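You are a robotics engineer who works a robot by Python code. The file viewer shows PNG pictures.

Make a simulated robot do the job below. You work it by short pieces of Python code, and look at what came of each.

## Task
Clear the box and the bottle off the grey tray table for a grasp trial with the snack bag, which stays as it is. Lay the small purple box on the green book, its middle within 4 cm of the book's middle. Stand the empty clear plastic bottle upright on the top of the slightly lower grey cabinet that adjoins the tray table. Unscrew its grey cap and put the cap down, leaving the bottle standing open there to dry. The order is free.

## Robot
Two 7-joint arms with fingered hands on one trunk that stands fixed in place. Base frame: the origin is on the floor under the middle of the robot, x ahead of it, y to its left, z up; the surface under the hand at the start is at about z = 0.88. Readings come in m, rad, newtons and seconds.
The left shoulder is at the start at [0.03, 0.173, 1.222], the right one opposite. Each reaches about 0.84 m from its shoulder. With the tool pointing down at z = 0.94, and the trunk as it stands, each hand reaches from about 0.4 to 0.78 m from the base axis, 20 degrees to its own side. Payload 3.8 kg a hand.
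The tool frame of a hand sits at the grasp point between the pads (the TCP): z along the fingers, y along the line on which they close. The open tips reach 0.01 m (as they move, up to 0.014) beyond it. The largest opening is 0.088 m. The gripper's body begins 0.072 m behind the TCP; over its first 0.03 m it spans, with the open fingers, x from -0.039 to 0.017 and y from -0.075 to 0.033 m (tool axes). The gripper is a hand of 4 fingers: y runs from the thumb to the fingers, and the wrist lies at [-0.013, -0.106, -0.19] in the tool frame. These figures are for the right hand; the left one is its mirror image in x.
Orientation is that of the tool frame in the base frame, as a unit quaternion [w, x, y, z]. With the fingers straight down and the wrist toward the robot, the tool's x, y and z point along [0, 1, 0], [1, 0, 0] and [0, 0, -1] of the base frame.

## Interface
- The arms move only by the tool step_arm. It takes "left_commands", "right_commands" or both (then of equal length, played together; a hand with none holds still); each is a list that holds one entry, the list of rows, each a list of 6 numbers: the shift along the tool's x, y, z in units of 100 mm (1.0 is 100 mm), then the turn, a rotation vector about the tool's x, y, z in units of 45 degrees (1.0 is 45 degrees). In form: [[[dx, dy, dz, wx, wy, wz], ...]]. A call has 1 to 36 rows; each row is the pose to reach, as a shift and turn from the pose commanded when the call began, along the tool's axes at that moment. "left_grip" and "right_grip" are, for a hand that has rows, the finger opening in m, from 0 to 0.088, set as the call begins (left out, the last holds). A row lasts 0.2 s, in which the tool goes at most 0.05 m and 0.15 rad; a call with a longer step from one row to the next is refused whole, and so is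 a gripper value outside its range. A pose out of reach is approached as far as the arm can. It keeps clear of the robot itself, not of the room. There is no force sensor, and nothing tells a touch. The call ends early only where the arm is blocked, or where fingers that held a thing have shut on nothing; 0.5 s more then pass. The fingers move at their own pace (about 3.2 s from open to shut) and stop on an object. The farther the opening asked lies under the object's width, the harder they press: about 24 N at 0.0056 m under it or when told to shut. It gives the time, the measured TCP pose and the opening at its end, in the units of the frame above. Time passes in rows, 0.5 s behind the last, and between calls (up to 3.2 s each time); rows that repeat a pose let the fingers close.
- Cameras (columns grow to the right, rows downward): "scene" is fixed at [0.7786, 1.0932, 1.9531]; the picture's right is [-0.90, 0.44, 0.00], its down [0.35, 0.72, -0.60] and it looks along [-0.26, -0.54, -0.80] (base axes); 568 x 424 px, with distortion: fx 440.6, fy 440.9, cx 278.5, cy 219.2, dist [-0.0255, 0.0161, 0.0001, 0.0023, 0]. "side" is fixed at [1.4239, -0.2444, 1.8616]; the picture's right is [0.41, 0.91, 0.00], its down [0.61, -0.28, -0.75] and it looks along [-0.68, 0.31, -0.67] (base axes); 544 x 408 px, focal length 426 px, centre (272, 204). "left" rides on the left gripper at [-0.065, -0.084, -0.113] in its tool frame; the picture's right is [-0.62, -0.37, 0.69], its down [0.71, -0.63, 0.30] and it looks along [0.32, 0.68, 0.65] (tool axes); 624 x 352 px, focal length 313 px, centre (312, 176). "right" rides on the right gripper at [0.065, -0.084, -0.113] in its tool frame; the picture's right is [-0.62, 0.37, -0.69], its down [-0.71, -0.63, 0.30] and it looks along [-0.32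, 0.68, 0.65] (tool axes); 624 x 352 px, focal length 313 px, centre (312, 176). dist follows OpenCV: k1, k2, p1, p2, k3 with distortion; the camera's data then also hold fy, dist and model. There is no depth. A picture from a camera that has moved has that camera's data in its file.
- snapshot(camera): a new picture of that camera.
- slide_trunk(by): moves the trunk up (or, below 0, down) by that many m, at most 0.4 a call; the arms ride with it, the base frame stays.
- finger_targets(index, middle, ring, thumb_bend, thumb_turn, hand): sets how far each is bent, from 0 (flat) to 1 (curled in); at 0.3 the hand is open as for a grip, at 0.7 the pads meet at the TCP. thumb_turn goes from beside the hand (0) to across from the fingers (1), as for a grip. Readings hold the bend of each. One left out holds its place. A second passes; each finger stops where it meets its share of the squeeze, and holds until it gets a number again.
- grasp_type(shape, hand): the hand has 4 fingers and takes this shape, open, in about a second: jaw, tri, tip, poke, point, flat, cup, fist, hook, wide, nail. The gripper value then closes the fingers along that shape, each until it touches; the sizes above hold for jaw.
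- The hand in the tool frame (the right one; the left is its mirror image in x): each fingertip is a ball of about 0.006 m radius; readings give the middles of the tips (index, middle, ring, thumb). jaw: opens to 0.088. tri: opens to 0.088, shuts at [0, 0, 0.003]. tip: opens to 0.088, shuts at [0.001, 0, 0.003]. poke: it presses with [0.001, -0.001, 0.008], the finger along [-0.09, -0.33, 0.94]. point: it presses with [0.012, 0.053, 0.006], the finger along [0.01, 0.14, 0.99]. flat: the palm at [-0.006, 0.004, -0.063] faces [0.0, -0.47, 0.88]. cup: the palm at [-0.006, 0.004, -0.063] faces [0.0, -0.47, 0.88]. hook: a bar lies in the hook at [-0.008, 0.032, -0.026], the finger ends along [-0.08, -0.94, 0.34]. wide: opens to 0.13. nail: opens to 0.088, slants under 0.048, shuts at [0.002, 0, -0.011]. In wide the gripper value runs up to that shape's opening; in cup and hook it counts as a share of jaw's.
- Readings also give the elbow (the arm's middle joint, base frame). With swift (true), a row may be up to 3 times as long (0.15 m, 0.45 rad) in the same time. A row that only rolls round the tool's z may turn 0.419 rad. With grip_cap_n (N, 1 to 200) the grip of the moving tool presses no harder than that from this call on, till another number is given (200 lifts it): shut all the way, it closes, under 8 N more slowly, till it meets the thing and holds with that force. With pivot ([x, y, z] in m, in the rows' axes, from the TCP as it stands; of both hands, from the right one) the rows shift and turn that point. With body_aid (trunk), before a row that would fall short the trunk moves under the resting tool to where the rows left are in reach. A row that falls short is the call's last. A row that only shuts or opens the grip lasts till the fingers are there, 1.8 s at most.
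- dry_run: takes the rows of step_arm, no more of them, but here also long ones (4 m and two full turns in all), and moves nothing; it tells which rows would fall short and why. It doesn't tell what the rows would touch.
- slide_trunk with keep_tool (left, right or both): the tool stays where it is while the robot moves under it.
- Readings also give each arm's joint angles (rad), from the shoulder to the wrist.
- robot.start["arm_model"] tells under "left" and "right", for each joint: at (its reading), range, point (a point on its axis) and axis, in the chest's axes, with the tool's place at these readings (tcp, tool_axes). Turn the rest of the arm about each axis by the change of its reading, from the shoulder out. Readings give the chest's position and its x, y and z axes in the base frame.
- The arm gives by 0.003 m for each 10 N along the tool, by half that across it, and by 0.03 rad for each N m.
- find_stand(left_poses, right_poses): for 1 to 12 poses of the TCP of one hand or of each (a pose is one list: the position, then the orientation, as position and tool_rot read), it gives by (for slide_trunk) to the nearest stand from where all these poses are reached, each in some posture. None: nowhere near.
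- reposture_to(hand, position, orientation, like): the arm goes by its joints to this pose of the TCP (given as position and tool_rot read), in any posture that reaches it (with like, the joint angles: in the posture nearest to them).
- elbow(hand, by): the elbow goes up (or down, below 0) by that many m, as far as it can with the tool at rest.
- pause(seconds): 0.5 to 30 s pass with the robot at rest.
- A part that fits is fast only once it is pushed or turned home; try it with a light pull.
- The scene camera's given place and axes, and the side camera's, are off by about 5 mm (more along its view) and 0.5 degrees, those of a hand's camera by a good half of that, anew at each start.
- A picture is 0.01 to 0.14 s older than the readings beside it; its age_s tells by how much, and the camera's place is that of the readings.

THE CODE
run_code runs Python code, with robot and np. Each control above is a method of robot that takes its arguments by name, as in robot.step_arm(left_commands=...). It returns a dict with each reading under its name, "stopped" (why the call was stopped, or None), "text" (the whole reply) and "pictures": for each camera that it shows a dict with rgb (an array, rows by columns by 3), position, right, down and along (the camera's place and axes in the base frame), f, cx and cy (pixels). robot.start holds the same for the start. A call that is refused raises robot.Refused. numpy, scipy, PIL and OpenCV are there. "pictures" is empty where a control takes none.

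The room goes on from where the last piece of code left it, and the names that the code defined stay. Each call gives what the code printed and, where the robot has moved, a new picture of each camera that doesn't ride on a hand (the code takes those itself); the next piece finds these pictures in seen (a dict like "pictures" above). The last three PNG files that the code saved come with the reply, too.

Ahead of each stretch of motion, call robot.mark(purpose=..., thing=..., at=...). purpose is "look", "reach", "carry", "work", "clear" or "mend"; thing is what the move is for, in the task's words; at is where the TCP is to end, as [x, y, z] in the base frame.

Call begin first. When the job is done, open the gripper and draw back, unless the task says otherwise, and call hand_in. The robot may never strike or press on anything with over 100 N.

Request:
begin()

```text
The code runs in /workdir/runs/start0.
time: 0.0
left_position: [0.4012, 0.4386, 1.215]
left_tool_rot: [0.0, 0.707, 0.707, -0.001]
left_opening: 0.0875
left_shape: jaw
left_bend: [0.3, 0.3, 0.3, 0.3, 0.97]
left_fingertips: [[-0.0043, 0.0498, 0.0025], [0.0091, 0.0506, 0.0032], [0.0231, 0.0501, -0.0014], [-0.0002, -0.0506, 0.0009]]
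left_joint angles: [0.372, 0.002, -0.269, 1.873, 0.262, 0.571, -0.927]
left_elbow: [0.0615, 0.3047, 1.5176]
right_position: [0.4505, 0.0771, 1.204]
right_tool_rot: [-0.001, 0.707, 0.708, -0.001]
right_opening: 0.0877
right_shape: jaw
right_bend: [0.3, 0.3, 0.3, 0.3, 0.97]
right_fingertips: [[0.0044, 0.0496, 0.0024], [-0.0095, 0.0504, 0.0028], [-0.0226, 0.0489, 0.0], [0.0007, -0.0495, 0.0001]]
right_joint angles: [-0.782, 0.506, -0.065, 1.85, -1.025, 0.747, 1.382]
right_elbow: [0.1641, -0.1406, 1.5167]
trunk travel left (down, up): [-0.229, 0.361]
chest position: [0.0, -0.0002, 1.2221]
chest axes: [[1.0, -0.0002, -0.0002], [0.0002, 1.0, -0.0001], [0.0002, 0.0001, 1.0]]
at 0 s; pictures: scene, side
```

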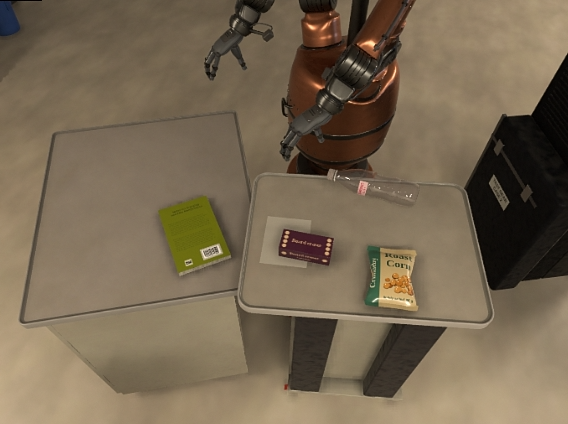

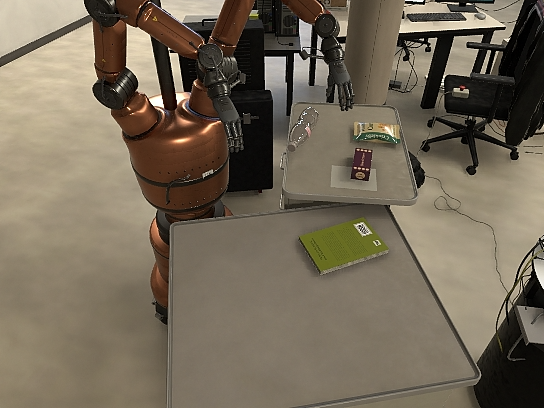

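```python
from PIL import Image
import cv2
print(robot.start.keys())
print(robot.start['arm_model'])
P0=robot.start['pictures']
for k,v in P0.items():
    print(k,{a:b for a,b in v.items() if a!='rgb'})
def save(p,name,s=2,box=None):
    im=Image.fromarray(np.asarray(p['rgb']).astype(np.uint8))
    if box: im=im.crop(box)
    im=im.resize((int(im.width*s),int(im.height*s)),Image.BICUBIC); im.save(name)
save(P0['scene'],'a.png',2.5); save(P0['side'],'b.png',2.5)
```

```text
dict_keys(['stopped', 'text', 'time', 'left_position', 'left_tool_rot', 'left_opening', 'left_shape', 'left_bend', 'left_fingertips', 'left_joint angles', 'left_elbow', 'right_position', 'right_tool_rot', 'right_opening', 'right_shape', 'right_bend', 'right_fingertips', 'right_joint angles', 'right_elbow', 'trunk travel left (down, up)', 'chest position', 'chest axes', 'pictures', 'arm_model'])
{'left': {'at': [0.37141, 0.00244, -0.26808, 1.87221, 0.26162, 0.5716, -0.92694], 'range': [[-2.25147, 2.25147], [-1.46608, 2.05949], [-2.56563, 2.56563], [0.03491, 2.56563], [-2.86234, 2.86234], [-2.00713, 2.00713], [-3.00197, 3.00197]], 'point': [[0.0298, 0.1191, -0.1483], [0.0298, 0.1733, 0.0003], [0.03, 0.2065, 0.0911], [0.0589, 0.3039, 0.2957], [0.1404, 0.3627, 0.28], [0.2953, 0.4502, 0.1837], [0.3374, 0.4502, 0.1278]], 'axis': [[-0.0002, 0.3428, 0.9394], [-0.3629, 0.8754, -0.3195], [-0.0021, -0.3436, -0.9391], [-0.5967, 0.754, -0.2746], [-0.7657, -0.4325, 0.4762], [-0.6386, 0.6005, -0.4814], [-0.6019, 0.0001, 0.7986]], 'slides': [False, False, False, False, False, False, False], 'tcp': [0.4012, 0.4376, -0.0061], 'tool_axes': [[0.0002, 1.0, 0.0001], [1.0, -0.0002, 0.0001], [0.0001, 0.0001, -1.0]]}, 'right': {'at': [-0.78156, 0.50632, -0.0644, 1.85092, -1.02381, 0.74735, 1.3816], 'range': [[-2.25147, 2.25147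], [-1.46608, 2.05949], [-2.56563, 2.56563], [0.03491, 2.56563], [-2.86234, 2.86234], [-2.00713, 2.00713], [-3.00197, 3.00197]], 'point': [[0.0298, -0.1194, -0.1483], [0.0298, -0.1736, 0.0002], [0.063, -0.1716, 0.091], [0.1643, -0.142, 0.2937], [0.2343, -0.0708, 0.2747], [0.3443, 0.0643, 0.1718], [0.3865, 0.0643, 0.1159]], 'axis': [[0.0002, 0.343, -0.9393], [-0.7045, 0.6667, 0.2433], [0.344, 0.0209, 0.9387], [-0.6631, 0.7132, 0.2271], [0.5438, 0.6675, -0.5087], [-0.7843, 0.1884, -0.5911], [0.6019, 0.0001, -0.7986]], 'slides': [False, False, False, False, False, False, False], 'tcp': [0.4503, 0.0769, -0.018], 'tool_axes': [[0.0002, 1.0, 0.0002], [1.0, -0.0002, 0.0001], [0.0001, 0.0002, -1.0]]}}
scene {'position': array([0.7786, 1.0932, 1.9531]), 'right': array([-0.8997,  0.4366,  0.    ]), 'down': array([ 0.3503,  0.7219, -0.5967]), 'along': array([-0.2605, -0.5369, -0.8024]), 'f': 440.6, 'cx': 278.5, 'cy': 219.2, 'fy': 440.9, 'dist': array([-0.0255,  0.0161,  0.0001,  0.0023,  0.    ]), 'model': 'radial', 'age_s': 0.044}
right {'position': array([0.3661, 0.1418, 1.3157]), 'right': array([ 0.3701, -0.6186,  0.6931]), 'down': array([-0.6294, -0.7157, -0.3027]), 'along': array([ 0.6833, -0.3242, -0.6542]), 'f': 313.3, 'cx': 312.0, 'cy': 176.0, 'age_s': 0.049}
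left {'position': array([0.3171, 0.3722, 1.3289]), 'right': array([-0.3676, -0.6193, -0.6938]), 'down': array([-0.6301,  0.7146, -0.3039]), 'along': array([ 0.684 ,  0.3254, -0.6529]), 'f': 313.3, 'cx': 312.0, 'cy': 176.0, 'age_s': 0.022}
side {'position': array([ 1.4239, -0.2444,  1.8616]), 'right': array([0.4141, 0.9102, 0.    ]), 'down': array([ 0.6053, -0.2754, -0.7468]), 'along': array([-0.6798,  0.3093, -0.665 ]), 'f': 425.8, 'cx': 272.0, 'cy': 204.0, 'age_s': 0.028}
at 0 s; pictures: a.png, b.png
```

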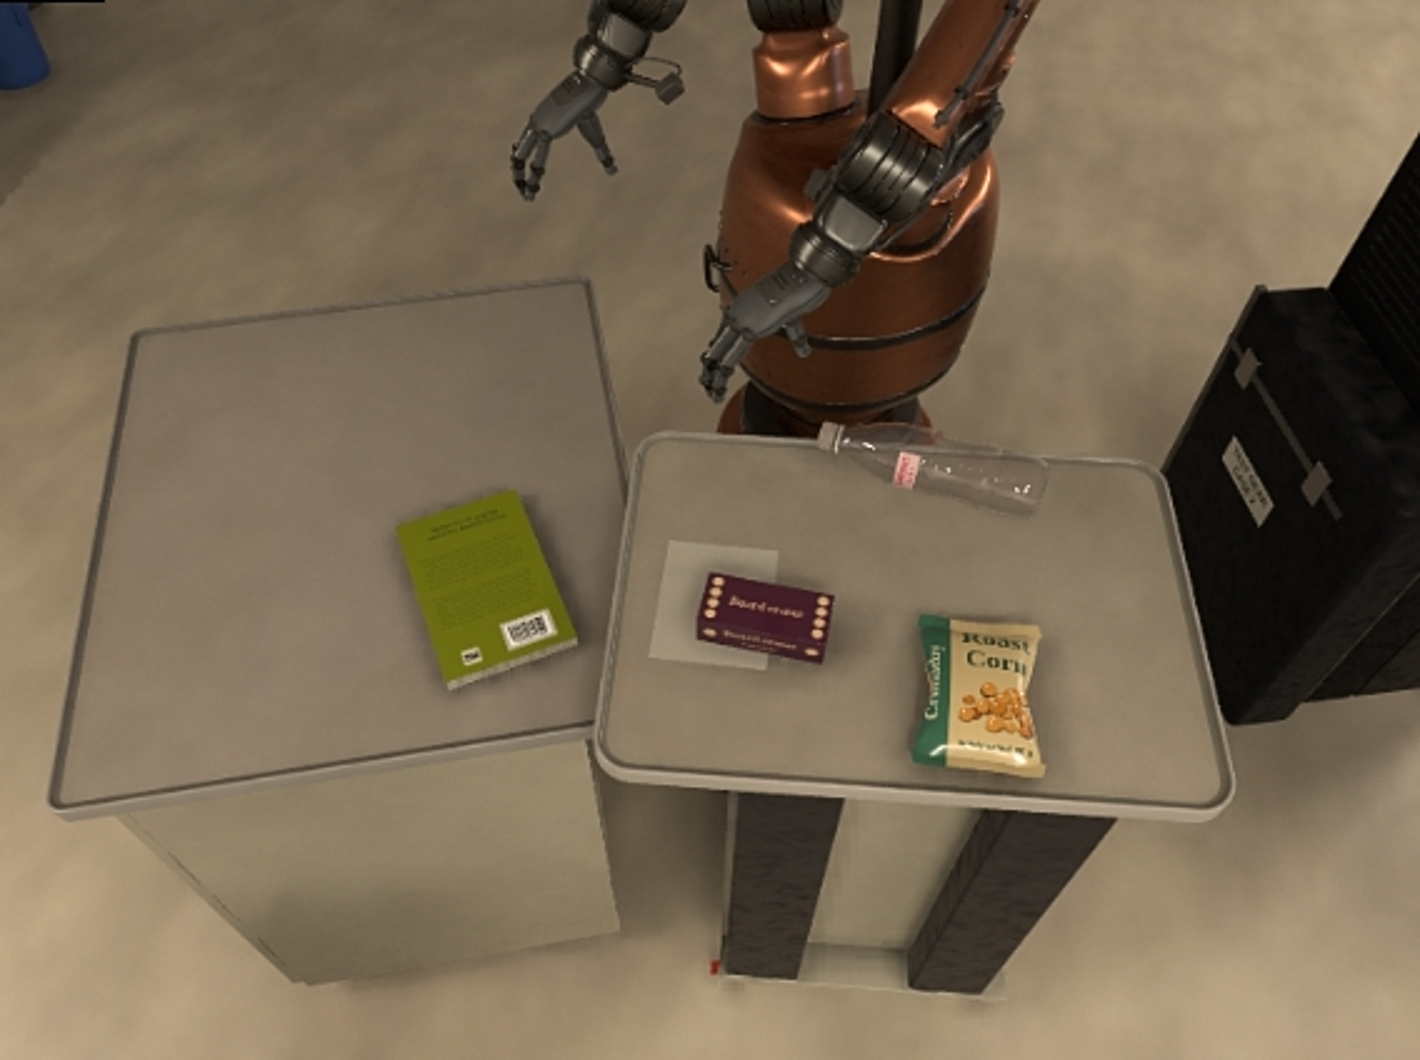

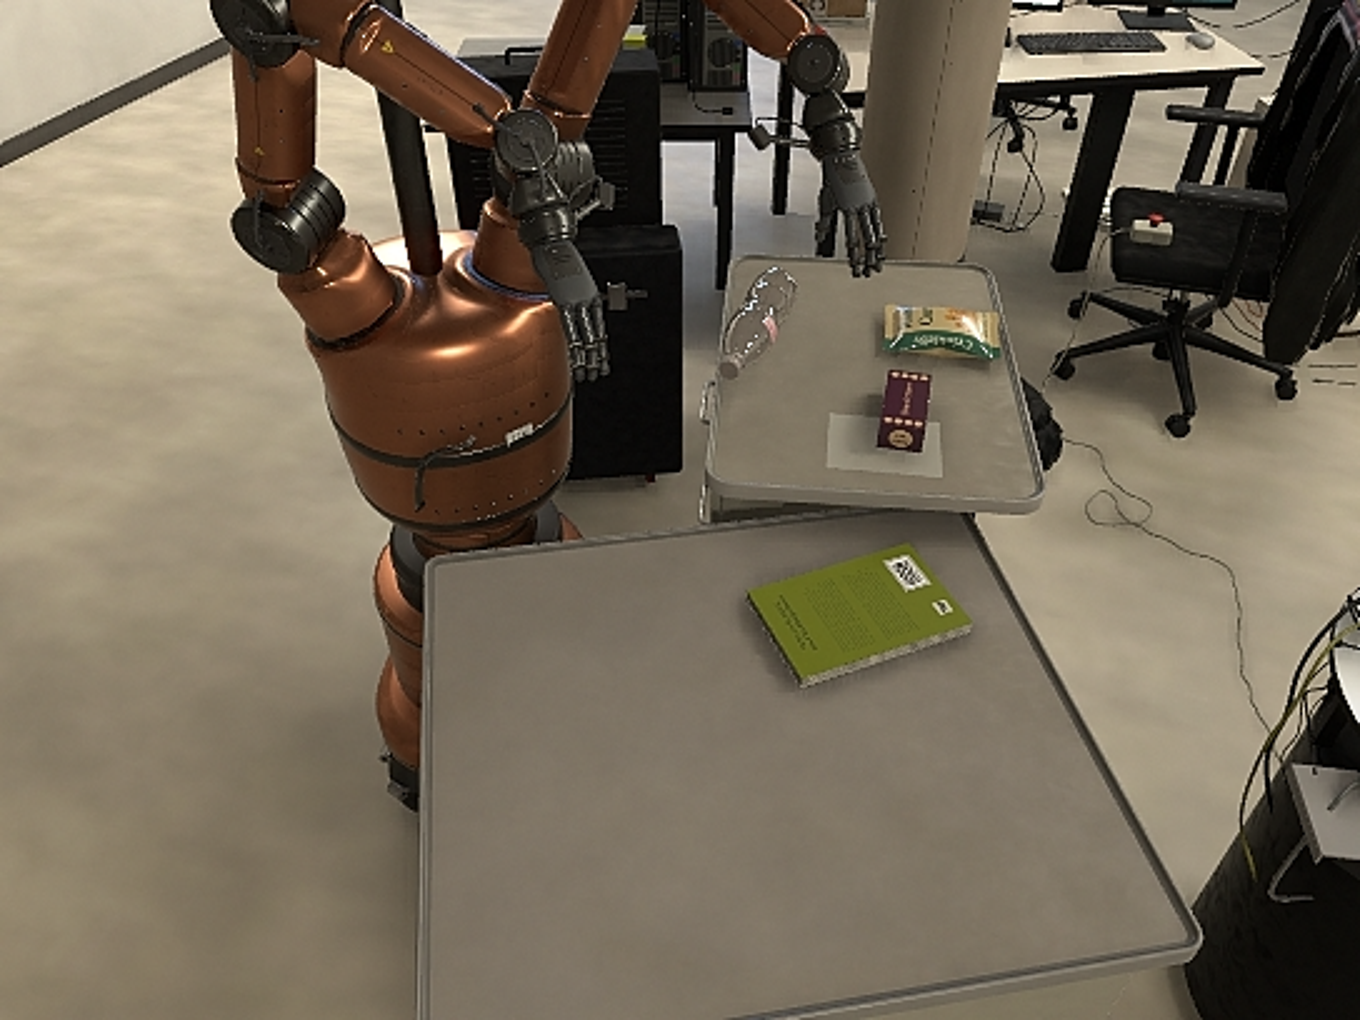

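```python
L0=robot.snapshot(camera='left')['pictures']['left']; R0=robot.snapshot(camera='right')['pictures']['right']
for v in (L0,R0): print({a:b for a,b in v.items() if a!='rgb'})
save(L0,'l.png',2); save(R0,'r.png',2)
```

```text
{'position': array([0.3171, 0.3722, 1.3289]), 'right': array([-0.3676, -0.6193, -0.6938]), 'down': array([-0.6301,  0.7146, -0.3039]), 'along': array([ 0.684 ,  0.3254, -0.6529]), 'f': 313.3, 'cx': 312.0, 'cy': 176.0, 'age_s': 0.022}
{'position': array([0.3661, 0.1418, 1.3157]), 'right': array([ 0.3701, -0.6186,  0.6931]), 'down': array([-0.6294, -0.7157, -0.3027]), 'along': array([ 0.6833, -0.3242, -0.6542]), 'f': 313.3, 'cx': 312.0, 'cy': 176.0, 'age_s': 0.049}
at 0 s; pictures: l.png, r.png
```

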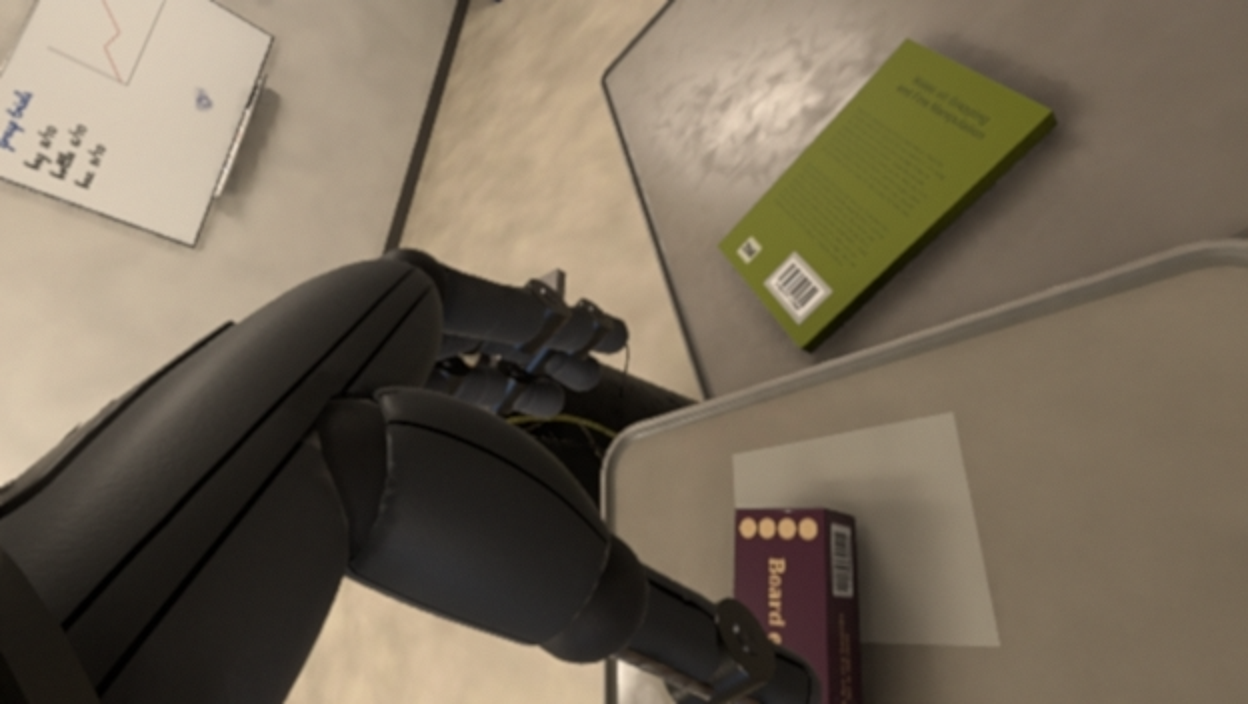

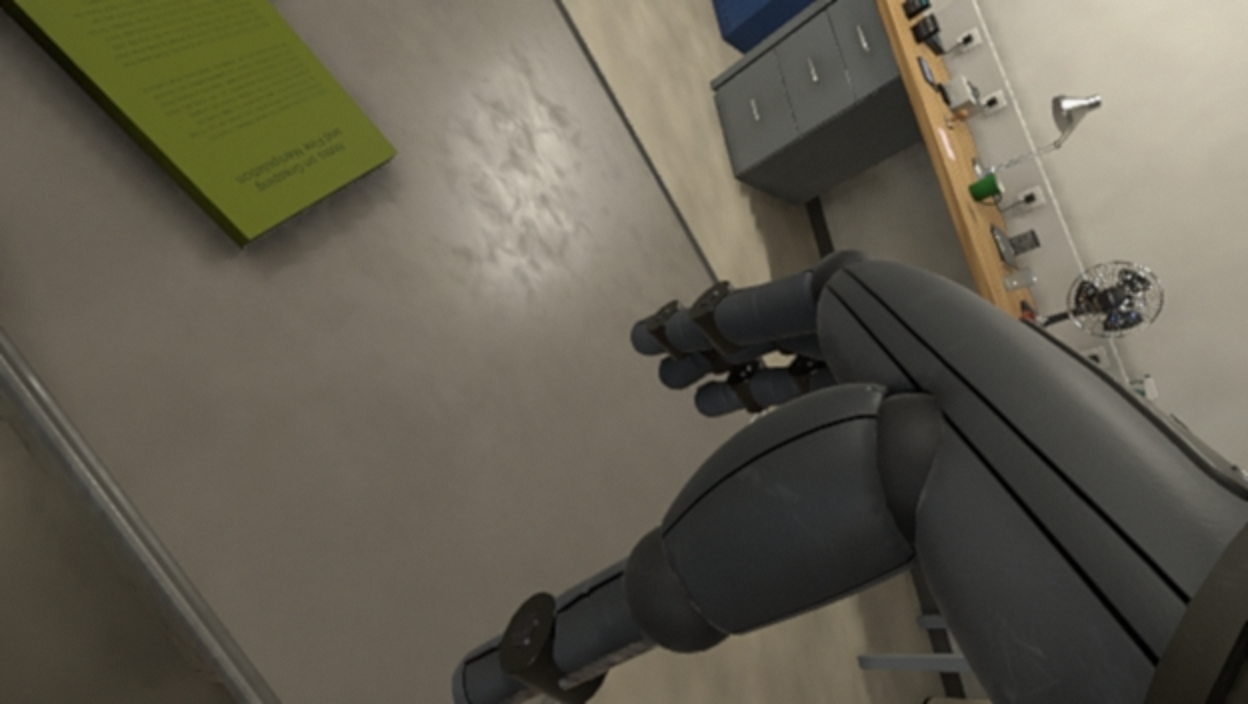

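```python
from PIL import ImageDraw
from scipy.spatial.transform import Rotation as Rot, Slerp
def ray(p,u,v):
    fx=p['f'];fy=p.get('fy',fx)
    if 'dist' in p and p['dist'] is not None:
        K=np.array([[fx,0,p['cx']],[0,fy,p['cy']],[0,0,1.]])
        x,y=cv2.undistortPoints(np.array([[[u,v]]],float),K,np.array(p['dist'],float))[0,0]
    else: x=(u-p['cx'])/fx;y=(v-p['cy'])/fy
    d=np.array(p['along'])+x*np.array(p['right'])+y*np.array(p['down'])
    return np.array(p['position'],float),d/np.linalg.norm(d)
def proj(p,X):
    X=np.atleast_2d(X)-np.array(p['position'])
    c=np.stack([X@p['right'],X@p['down'],X@p['along']],1)
    fx=p['f'];fy=p.get('fy',fx)
    K=np.array([[fx,0,p['cx']],[0,fy,p['cy']],[0,0,1.]])
    d=np.array(p['dist'],float) if p.get('dist') is not None else np.zeros(5)
    return cv2.projectPoints(c,np.zeros(3),np.zeros(3),K,d)[0][:,0]
def onz(p,u,v,z):
    o,d=ray(p,u,v);return o+d*(z-o[2])/d[2]
def tri(*obs):
    A=np.zeros((3,3));b=np.zeros(3);rs=[]
    for p,u,v in obs:
        o,d=ray(p,u,v);M=np.eye(3)-np.outer(d,d);A+=M;b+=M@o;rs.append((o,M))
    X=np.linalg.solve(A,b)
    return X,[round(float(np.linalg.norm(M@(X-o))),4) for o,M in rs]
def zoom(p,name,box,s=8,pts=None,step=10):
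    im=Image.fromarray(np.asarray(p['rgb']).astype(np.uint8)).crop(box)
    im=im.resize((im.width*s,im.height*s),Image.BICUBIC);d=ImageDraw.Draw(im)
    for u in range((box[0]//step+1)*step,box[2],step):
        x=(u-box[0]+.5)*s;d.line([x,0,x,8],fill='yellow');d.text((x+2,8),str(u),fill='yellow')
        for v in range((box[1]//step+1)*step,box[3],step):
            y=(v-box[1]+.5)*s;d.ellipse([x-1,y-1,x+1,y+1],fill='cyan')
    for v in range((box[1]//step+1)*step,box[3],step):
        y=(v-box[1]+.5)*s;d.line([0,y,8,y],fill='yellow');d.text((10,y-5),str(v),fill='yellow')
    if pts is not None:
        for u,v in pts:
            x=(u-box[0]+.5)*s;y=(v-box[1]+.5)*s;d.ellipse([x-1.5,y-1.5,x+1.5,y+1.5],fill='red')
    im.save(name)
S0=P0['scene'];D0=P0['side']
np.set_printoptions(precision=4,suppress=True)
zoom(S0,'a.png',(255,155,435,280),7); zoom(D0,'b.png',(275,95,410,200),9); zoom(S0,'c.png',(145,185,245,285),9)
```

```text
at 0 s; pictures: a.png, b.png, c.png
```

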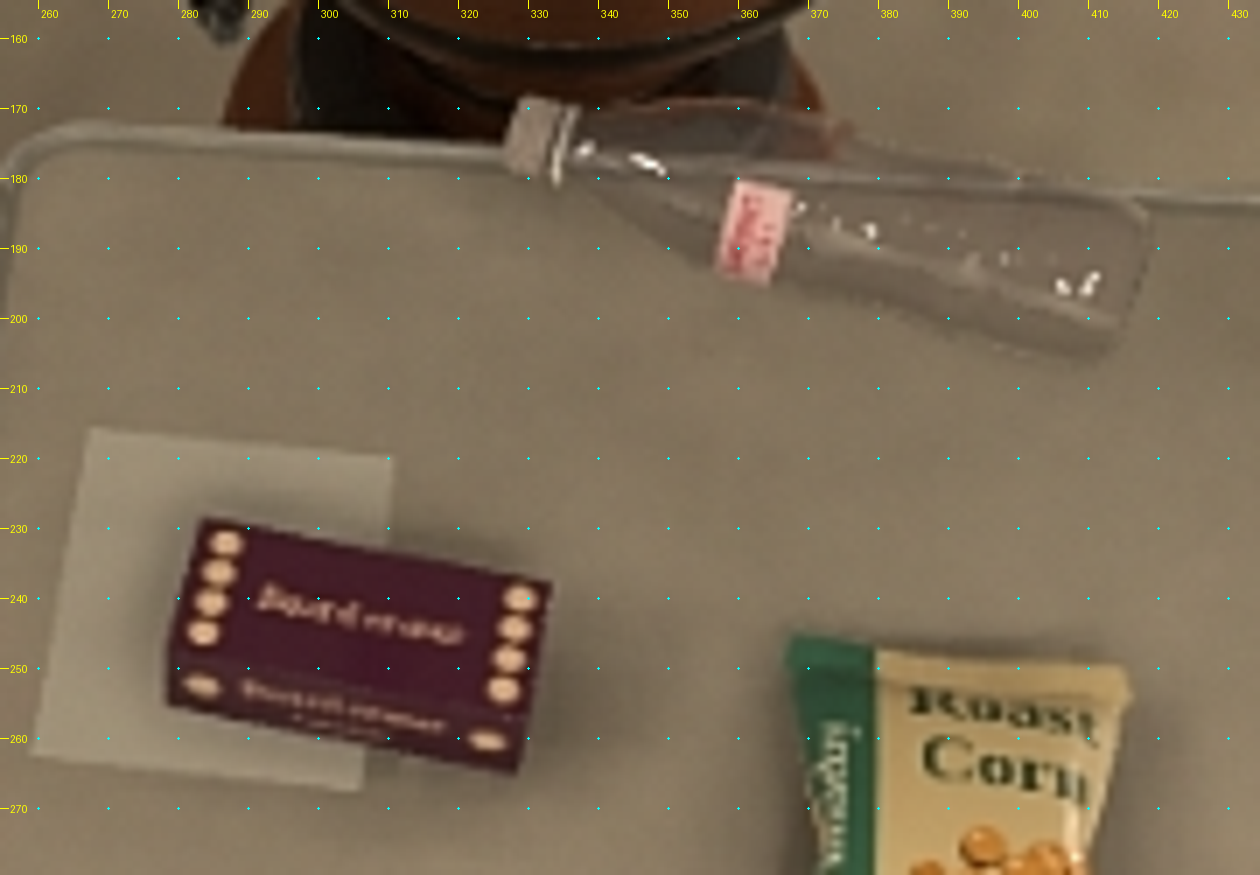

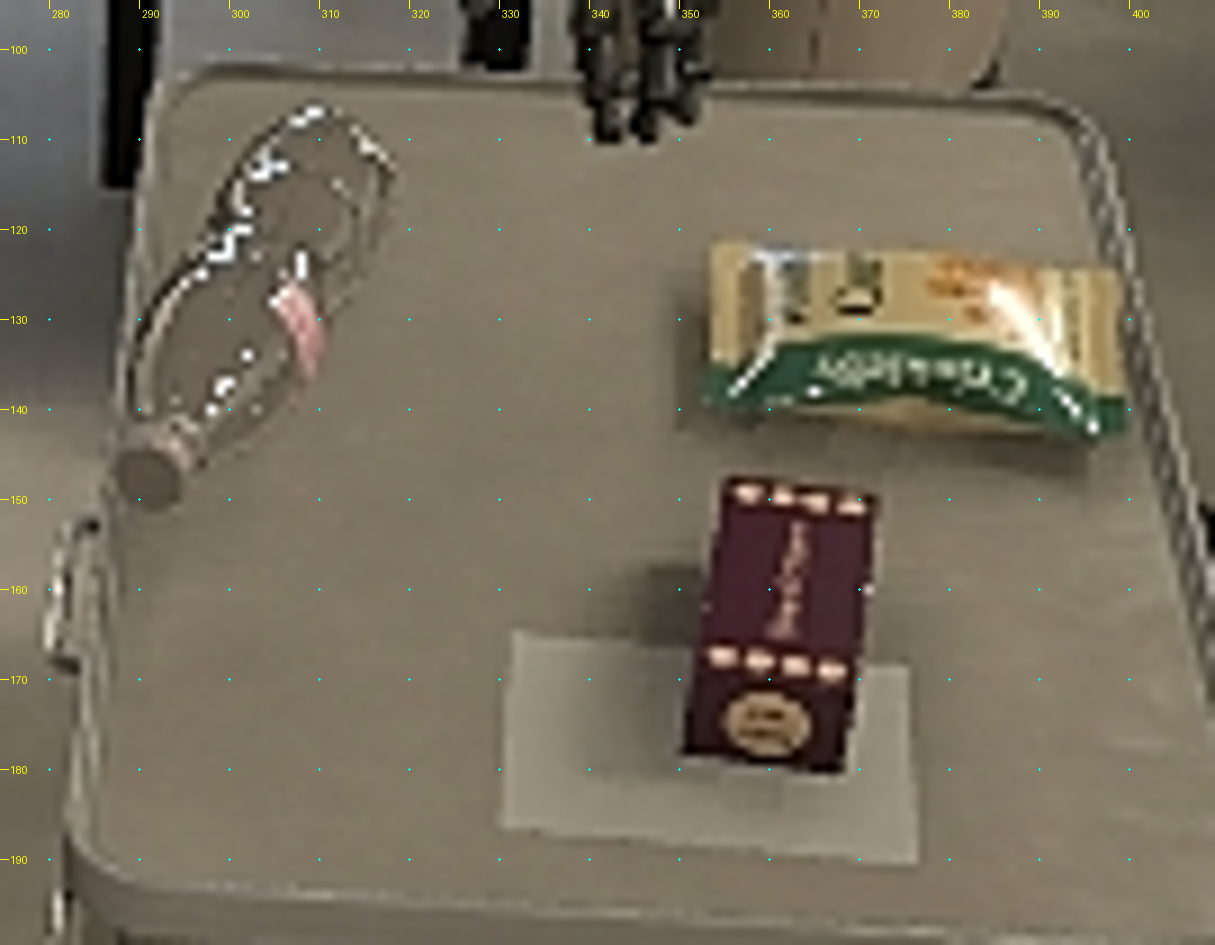

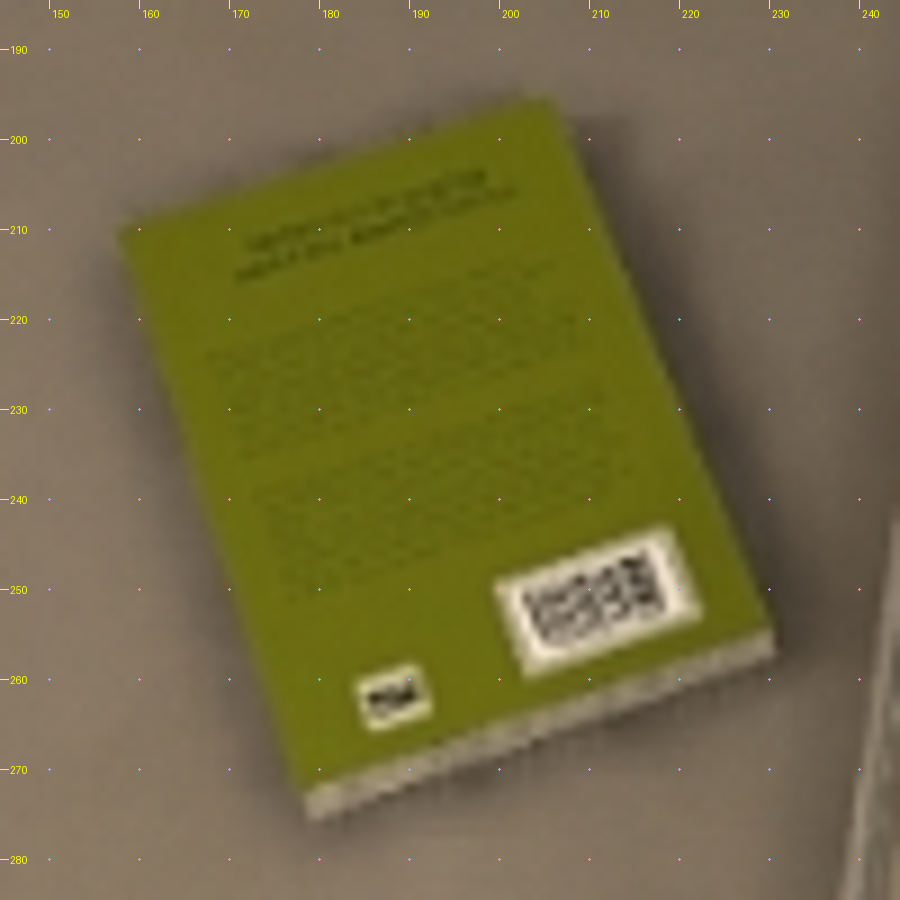

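```python
zoom(D0,'a.png',(290,205,400,285),10); zoom(L0,'b.png',(345,5,545,190),6); zoom(L0,'c.png',(350,195,515,352),7)
```

```text
at 0 s; pictures: a.png, b.png, c.png
```

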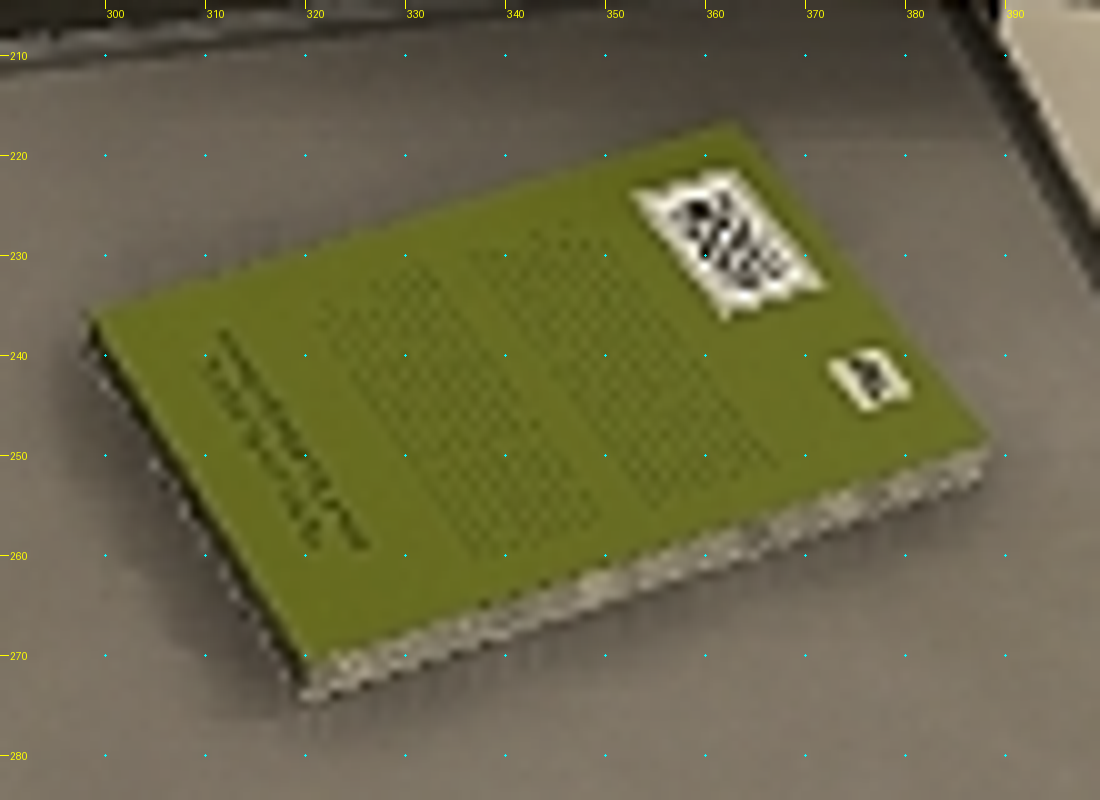

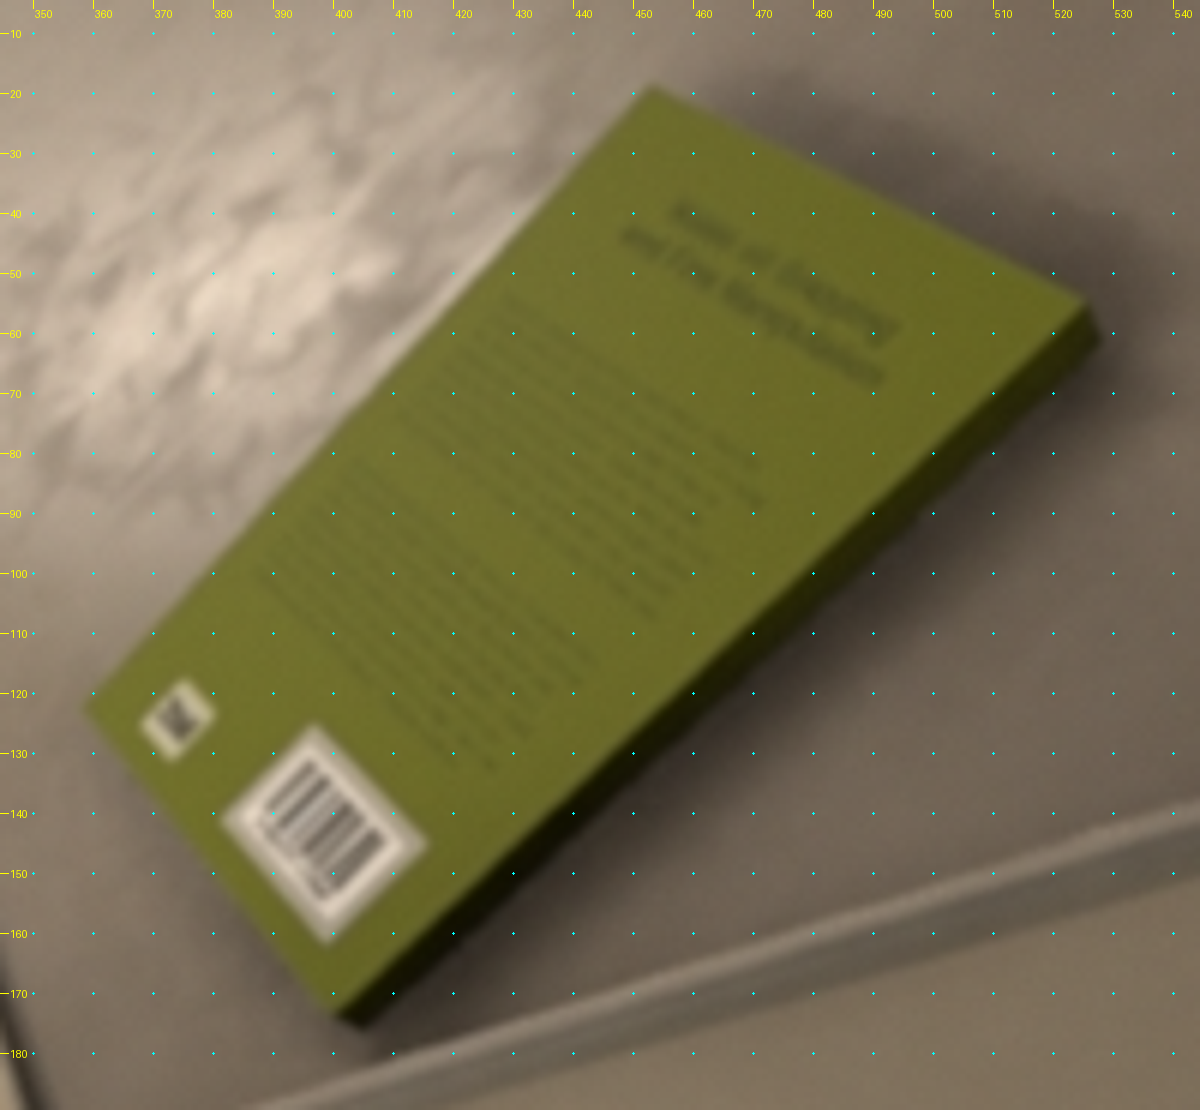

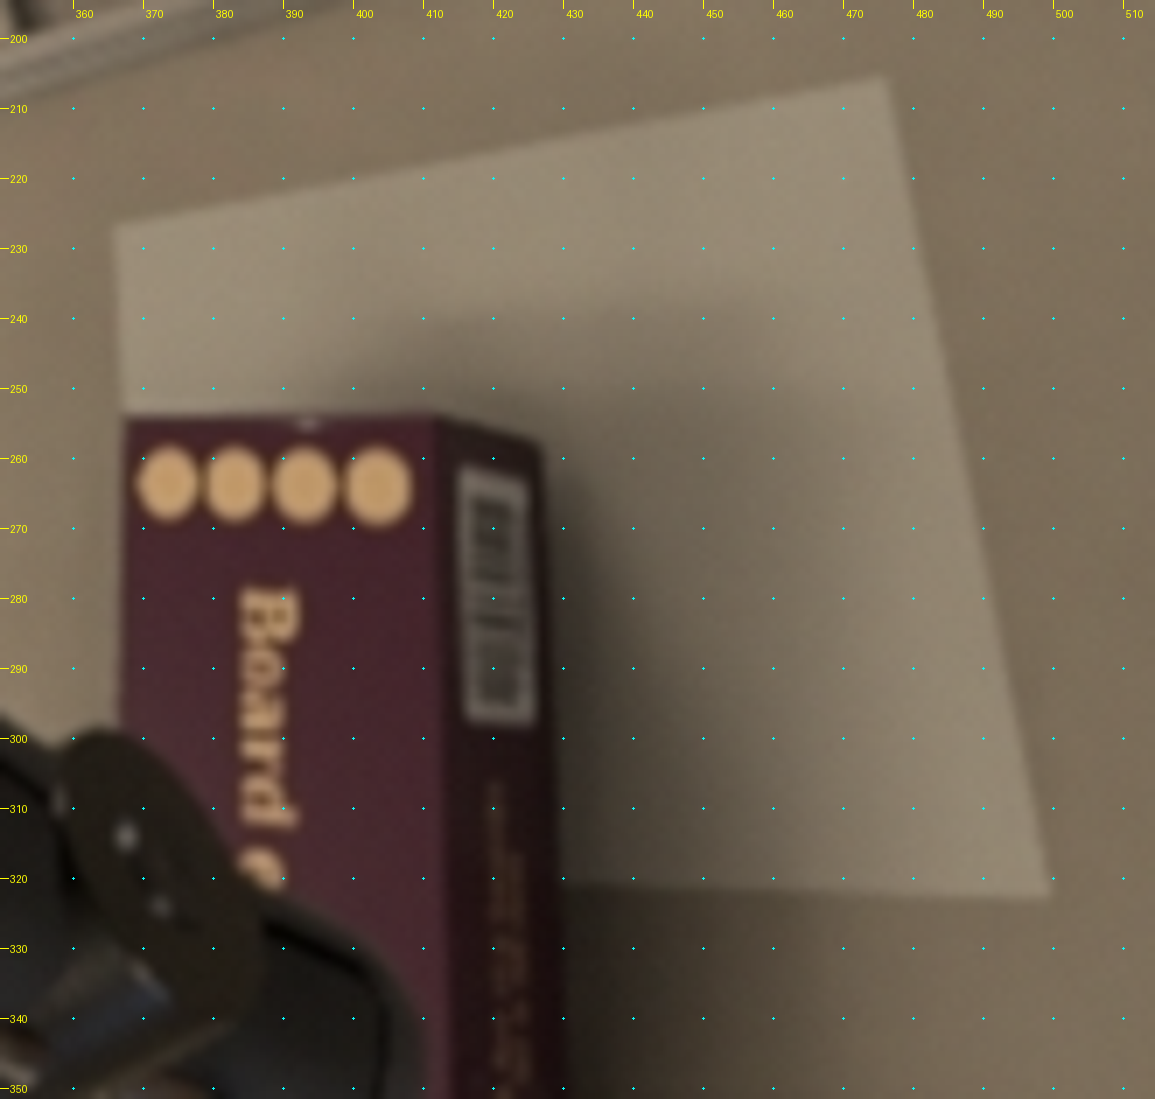

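```python
obs={
'bookA':[('S',157.5,210.2),('D',319.8,270.6),('L',453,18.3),('R',197.8,76.3)],
'bookB':[('S',205.5,195),('D',298.3,236),('L',525.3,54.5),('R',123,120.3)],
'bookC':[('S',230.3,254),('D',363,216.3),('L',400,173.7)],
'bookD':[('S',178,272.5),('D',388.5,248.8),('L',358,122.5)],
'logo':[('S',188.2,262),('D',376.4,242.3),('L',374.2,124.4)],
'bar':[('S',211,251.4),('D',362.4,228.6),('L',398.3,143.2)],
'pa':[('S',267.2,215.5),('D',330,186.5),('L',476,205.2)],
'pb':[('S',310.7,219.8),('D',331.6,164.5),('L',499.7,322.7)],
'pc':[('S',306,267.6),('D',375.5,168.4)],
'pd':[('S',258.8,262.3),('D',376.5,190.4),('L',365.7,226.7)],
'dot1':[('S',286.7,232.1),('D',354.8,167.4),('L',403.5,264)],
'dot4':[('S',283.5,244.9),('D',367,168.9),('L',373.6,263.7)],
'dot5':[('S',328.7,240),('D',357.6,149.3)],
'dot8':[('S',326.4,253),('D',369.2,150.8)],
'bx1':[('S',283.3,228.2),('D',352,168.3),('L',411.5,253.7)],
'bx2':[('S',278.5,246.6),('D',369.7,170.6),('L',367.3,253.9)],
'bx3':[('S',333.5,237.6),('D',355,147.4)],
'bx4':[('S',330.2,256.3),('D',372,149.4)],
'bx1b':[('D',350.2,178.3),('L',427,258)],
'bx2b':[('S',278.2,255.2),('D',368.3,180.6)],
'captop':[('S',327.6,173.3),('D',291.2,147.8)],
}
cams={'S':S0,'D':D0,'L':L0,'R':R0}
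for k,o in obs.items(): print(k,*tri(*[(cams[c],u,v) for c,u,v in o]))
from scipy.optimize import least_squares
def adj(p,x):
    q=dict(p);M=np.stack([p['right'],p['down'],p['along']],1)
    q['position']=np.array(p['position'])+M@x[:3]
    M=M@Rot.from_rotvec(x[3:]).as_matrix();q['right'],q['down'],q['along']=M.T;return q
def bundle(obs,cams,extra=None):
    names=list(obs);ids='SDLR'
    X0=np.array([tri(*[(cams[c],u,v) for c,u,v in obs[k]])[0] for k in names])
    def f(x):
        cs={c:adj(p,x[6*ids.index(c[0]):][:6]) for c,p in cams.items()};X=x[24:].reshape(-1,3);r=[]
        for i,k in enumerate(names):
            for c,u,v in obs[k]: r+=list((proj(cs[c],X[i])[0]-[u+.5,v+.5])/.4)
        for i,s in enumerate([1,1,.55,.55]):
            r+=list(x[6*i:6*i+6]/(s*np.array([.003,.003,.005,.006,.006,.006])))
        if extra: r+=extra(cs,dict(zip(names,X)))
        return np.array(r)
    s=least_squares(f,np.r_[np.zeros(24),X0.ravel()])
    return {c:s.x[6*i:6*i+6] for i,c in enumerate(ids)},dict(zip(names,s.x[24:].reshape(-1,3))),s
corr,X,s=bundle(obs,cams);print(corr,s.cost)
for k in X:print(k,X[k])
```

```text
bookA [0.7554 0.2068 0.9009] [0.0071, 0.0061, 0.0017, 0.0047]
bookB [0.6041 0.2133 0.9002] [0.007, 0.0073, 0.0013, 0.0041]
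bookC [0.6157 0.446  0.902 ] [0.0056, 0.0063, 0.0026]
bookD [0.768  0.4386 0.9011] [0.0065, 0.0059, 0.0026]
logo [0.7315 0.4196 0.9021] [0.0061, 0.0057, 0.0024]
bar [0.6619 0.4137 0.9008] [0.0061, 0.0063, 0.0023]
pa [0.4786 0.3973 0.9439] [0.0056, 0.0064, 0.0017]
pb [0.373  0.465  0.9446] [0.0047, 0.0065, 0.0026]
pc [0.4605 0.5969 0.9459] [0.005, 0.005]
pd [0.5632 0.5288 0.9441] [0.0049, 0.0054, 0.0025]
dot1 [0.4662 0.4987 0.9843] [0.0051, 0.0059, 0.0025]
dot4 [0.4916 0.5315 0.9844] [0.0048, 0.0056, 0.0027]
dot5 [0.3794 0.5684 0.9855] [0.0046, 0.0046]
dot8 [0.405  0.601  0.9856] [0.0046, 0.0046]
bx1 [0.469  0.4841 0.986 ] [0.0049, 0.0065, 0.0032]
bx2 [0.5063 0.5316 0.9866] [0.0046, 0.0057, 0.0028]
bx3 [0.3641 0.5671 0.9849] [0.0048, 0.0048]
bx4 [0.4019 0.6147 0.9863] [0.0051, 0.0051]
bx1b [0.4703 0.4874 0.9381] [0.0024, 0.0024]
bx2b [0.5104 0.5319 0.948 ] [0.0053, 0.0053]
captop [0.2624 0.3576 0.9803] [0.0057, 0.0057]
{'S': array([ 0.0017,  0.0002, -0.0021, -0.0037, -0.0012, -0.006 ]), 'D': array([-0.0002, -0.001 ,  0.0012,  0.0018, -0.0056, -0.0001]), 'L': array([0.0006, 0.0001, 0.0009, 0.0005, 0.0026, 0.0045]), 'R': array([ 0.0007, -0.0004,  0.001 ,  0.0002,  0.0016,  0.0009])} 8.009622991005902
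bookA [0.7548 0.2063 0.8975]
bookB [0.6035 0.2126 0.8968]
bookC [0.6128 0.4461 0.8972]
bookD [0.7655 0.4394 0.8964]
logo [0.7289 0.4201 0.8973]
bar [0.6591 0.4139 0.8959]
pa [0.476  0.3973 0.9401]
pb [0.37   0.4649 0.9406]
pc [0.4545 0.5974 0.9394]
pd [0.5604 0.5293 0.9402]
dot1 [0.4633 0.499  0.981 ]
dot4 [0.4887 0.5317 0.9809]
dot5 [0.3734 0.5682 0.9794]
dot8 [0.3988 0.6011 0.9795]
bx1 [0.4659 0.4836 0.9818]
bx2 [0.5035 0.5314 0.9827]
bx3 [0.3579 0.5668 0.9788]
bx4 [0.3955 0.6148 0.9803]
bx1b [0.4666 0.4839 0.9401]
bx2b [0.5049 0.5324 0.9416]
captop [0.2569 0.3559 0.9748]
at 0 s; pictures: none, as the robot has not moved
```

```python
def cal(p,c):
    q=adj(p,corr[c]);q['cx']=p['cx']-.5;q['cy']=p['cy']-.5;return q
S=cal(S0,'S');D=cal(D0,'D');L=cal(L0,'L');Rr=cal(R0,'R')
for n,uv in dict(cab1=(53,133),cab2=(236,111),cab3=(20,323),cab4=(238,290)).items(): print(n,onz(S,*uv,.888))
for n,uv in dict(cab2=(170,223),cab4=(389,205),cab3=(481,378)).items(): print(n,onz(D,*uv,.888))
for uv in [(256,172),(466,184),(495,324),(237,308)]: print('tray',onz(S,*uv,.95))
for uv in [(367,245),(416,250),(418,310),(364,304)]: print('bag',onz(S,*uv,.96))
for uv in [(327.6,173.3),(329,168.2),(326.3,178),(334,179.5),(335,169),(337.3,169.7),(334,181),(360,168.7),(355,192.5),(370,170.5),(367,195.5),(385,176),(381,198),(402,179.5),(398,204.3),(414,182),(410,205.7),(419,186),(414,203),(417,194.5)]: print(uv,onz(S,*uv,.975))
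for uv in [(291.2,147.8),(310,106),(318.5,113),(289,133),(309,138),(299,118),(316,123)]: print(uv,onz(D,*uv,.975))
def ortho(p,z,xr,yr,res=.001):
    xs=np.arange(xr[1],xr[0],-res);ys=np.arange(yr[1],yr[0],-res)
    G=np.stack(np.meshgrid(xs,ys,indexing='ij'),-1).reshape(-1,2)
    uv=proj(p,np.c_[G,np.full(len(G),z)]).reshape(len(xs),len(ys),2).astype(np.float32)
    im=Image.fromarray(cv2.remap(np.asarray(p['rgb']).astype(np.uint8),uv[...,0],uv[...,1],cv2.INTER_CUBIC));d=ImageDraw.Draw(im)
    st=.1 if res>.0006 else .02
    for x in np.arange(np.ceil(xr[0]/st)*st,xr[1],st):
        d.text((0,(xr[1]-x)/res-5),'%.2f'%x,fill='yellow')
        for y in np.arange(np.ceil(yr[0]/st)*st,yr[1],st):
            a,b=(yr[1]-y)/res,(xr[1]-x)/res;d.ellipse([a-1,b-1,a+1,b+1],fill='cyan');d.text((a-10,0),'%.2f'%y,fill='yellow')
    return im
ortho(S,.94,(-.15,1.2),(-.3,1.0),.0012).save('a.png');ortho(D,.88,(0,1.2),(-.4,.8),.0012).save('b.png');ortho(S,.975,(0.0,.32),(.3,.62),.0003).save('c.png')
```

```text
cab1 [ 0.9933 -0.2969  0.888 ]
cab2 [ 0.3629 -0.1242  0.888 ]
cab3 [1.1818 0.4011 0.888 ]
cab4 [0.6355 0.5549 0.888 ]
cab2 [ 0.3702 -0.1396  0.888 ]
cab4 [0.5938 0.5664 0.888 ]
cab3 [1.1882 0.3979 0.888 ]
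tray [0.4395 0.2374 0.95  ]
tray [-0.113   0.5538  0.95  ]
tray [0.1183 0.9385 0.95  ]
tray [0.665  0.6308 0.95  ]
bag [0.2804 0.6162 0.96  ]
bag [0.1708 0.6861 0.96  ]
bag [0.2698 0.8303 0.96  ]
bag [0.3802 0.7598 0.96  ]
(327.6, 173.3) [0.2566 0.3556 0.975 ]
(329, 168.2) [0.2426 0.3394 0.975 ]
(326.3, 178) [0.2693 0.3704 0.975 ]
(334, 179.5) [0.2517 0.3853 0.975 ]
(335, 169) [0.2279 0.35   0.975 ]
(337.3, 169.7) [0.2231 0.3554 0.975 ]
(334, 181) [0.2546 0.3904 0.975 ]
(360, 168.7) [0.1591 0.3813 0.975 ]
(355, 192.5) [0.2218 0.4549 0.975 ]
(370, 170.5) [0.1358 0.4005 0.975 ]
(367, 195.5) [0.1965 0.4793 0.975 ]
(385, 176) [0.1074 0.4385 0.975 ]
(381, 198) [0.1652 0.5044 0.975 ]
(402, 179.5) [0.0696 0.4717 0.975 ]
(398, 204.3) [0.1344 0.5445 0.975 ]
(414, 182) [0.0433 0.4951 0.975 ]
(410, 205.7) [0.1066 0.5633 0.975 ]
(419, 186) [0.0393 0.5142 0.975 ]
(414, 203) [0.0905 0.5601 0.975 ]
(417, 194.5) [0.064  0.5381 0.975 ]
(291.2, 147.8) [0.258  0.3557 0.975 ]
(310, 106) [0.0107 0.5659 0.975 ]
(318.5, 113) [0.0771 0.5701 0.975 ]
(289, 133) [0.164  0.3926 0.975 ]
(309, 138) [0.2271 0.4462 0.975 ]
(299, 118) [0.0795 0.4788 0.975 ]
(316, 123) [0.1423 0.5228 0.975 ]
at 0 s; pictures: a.png, b.png, c.png
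```

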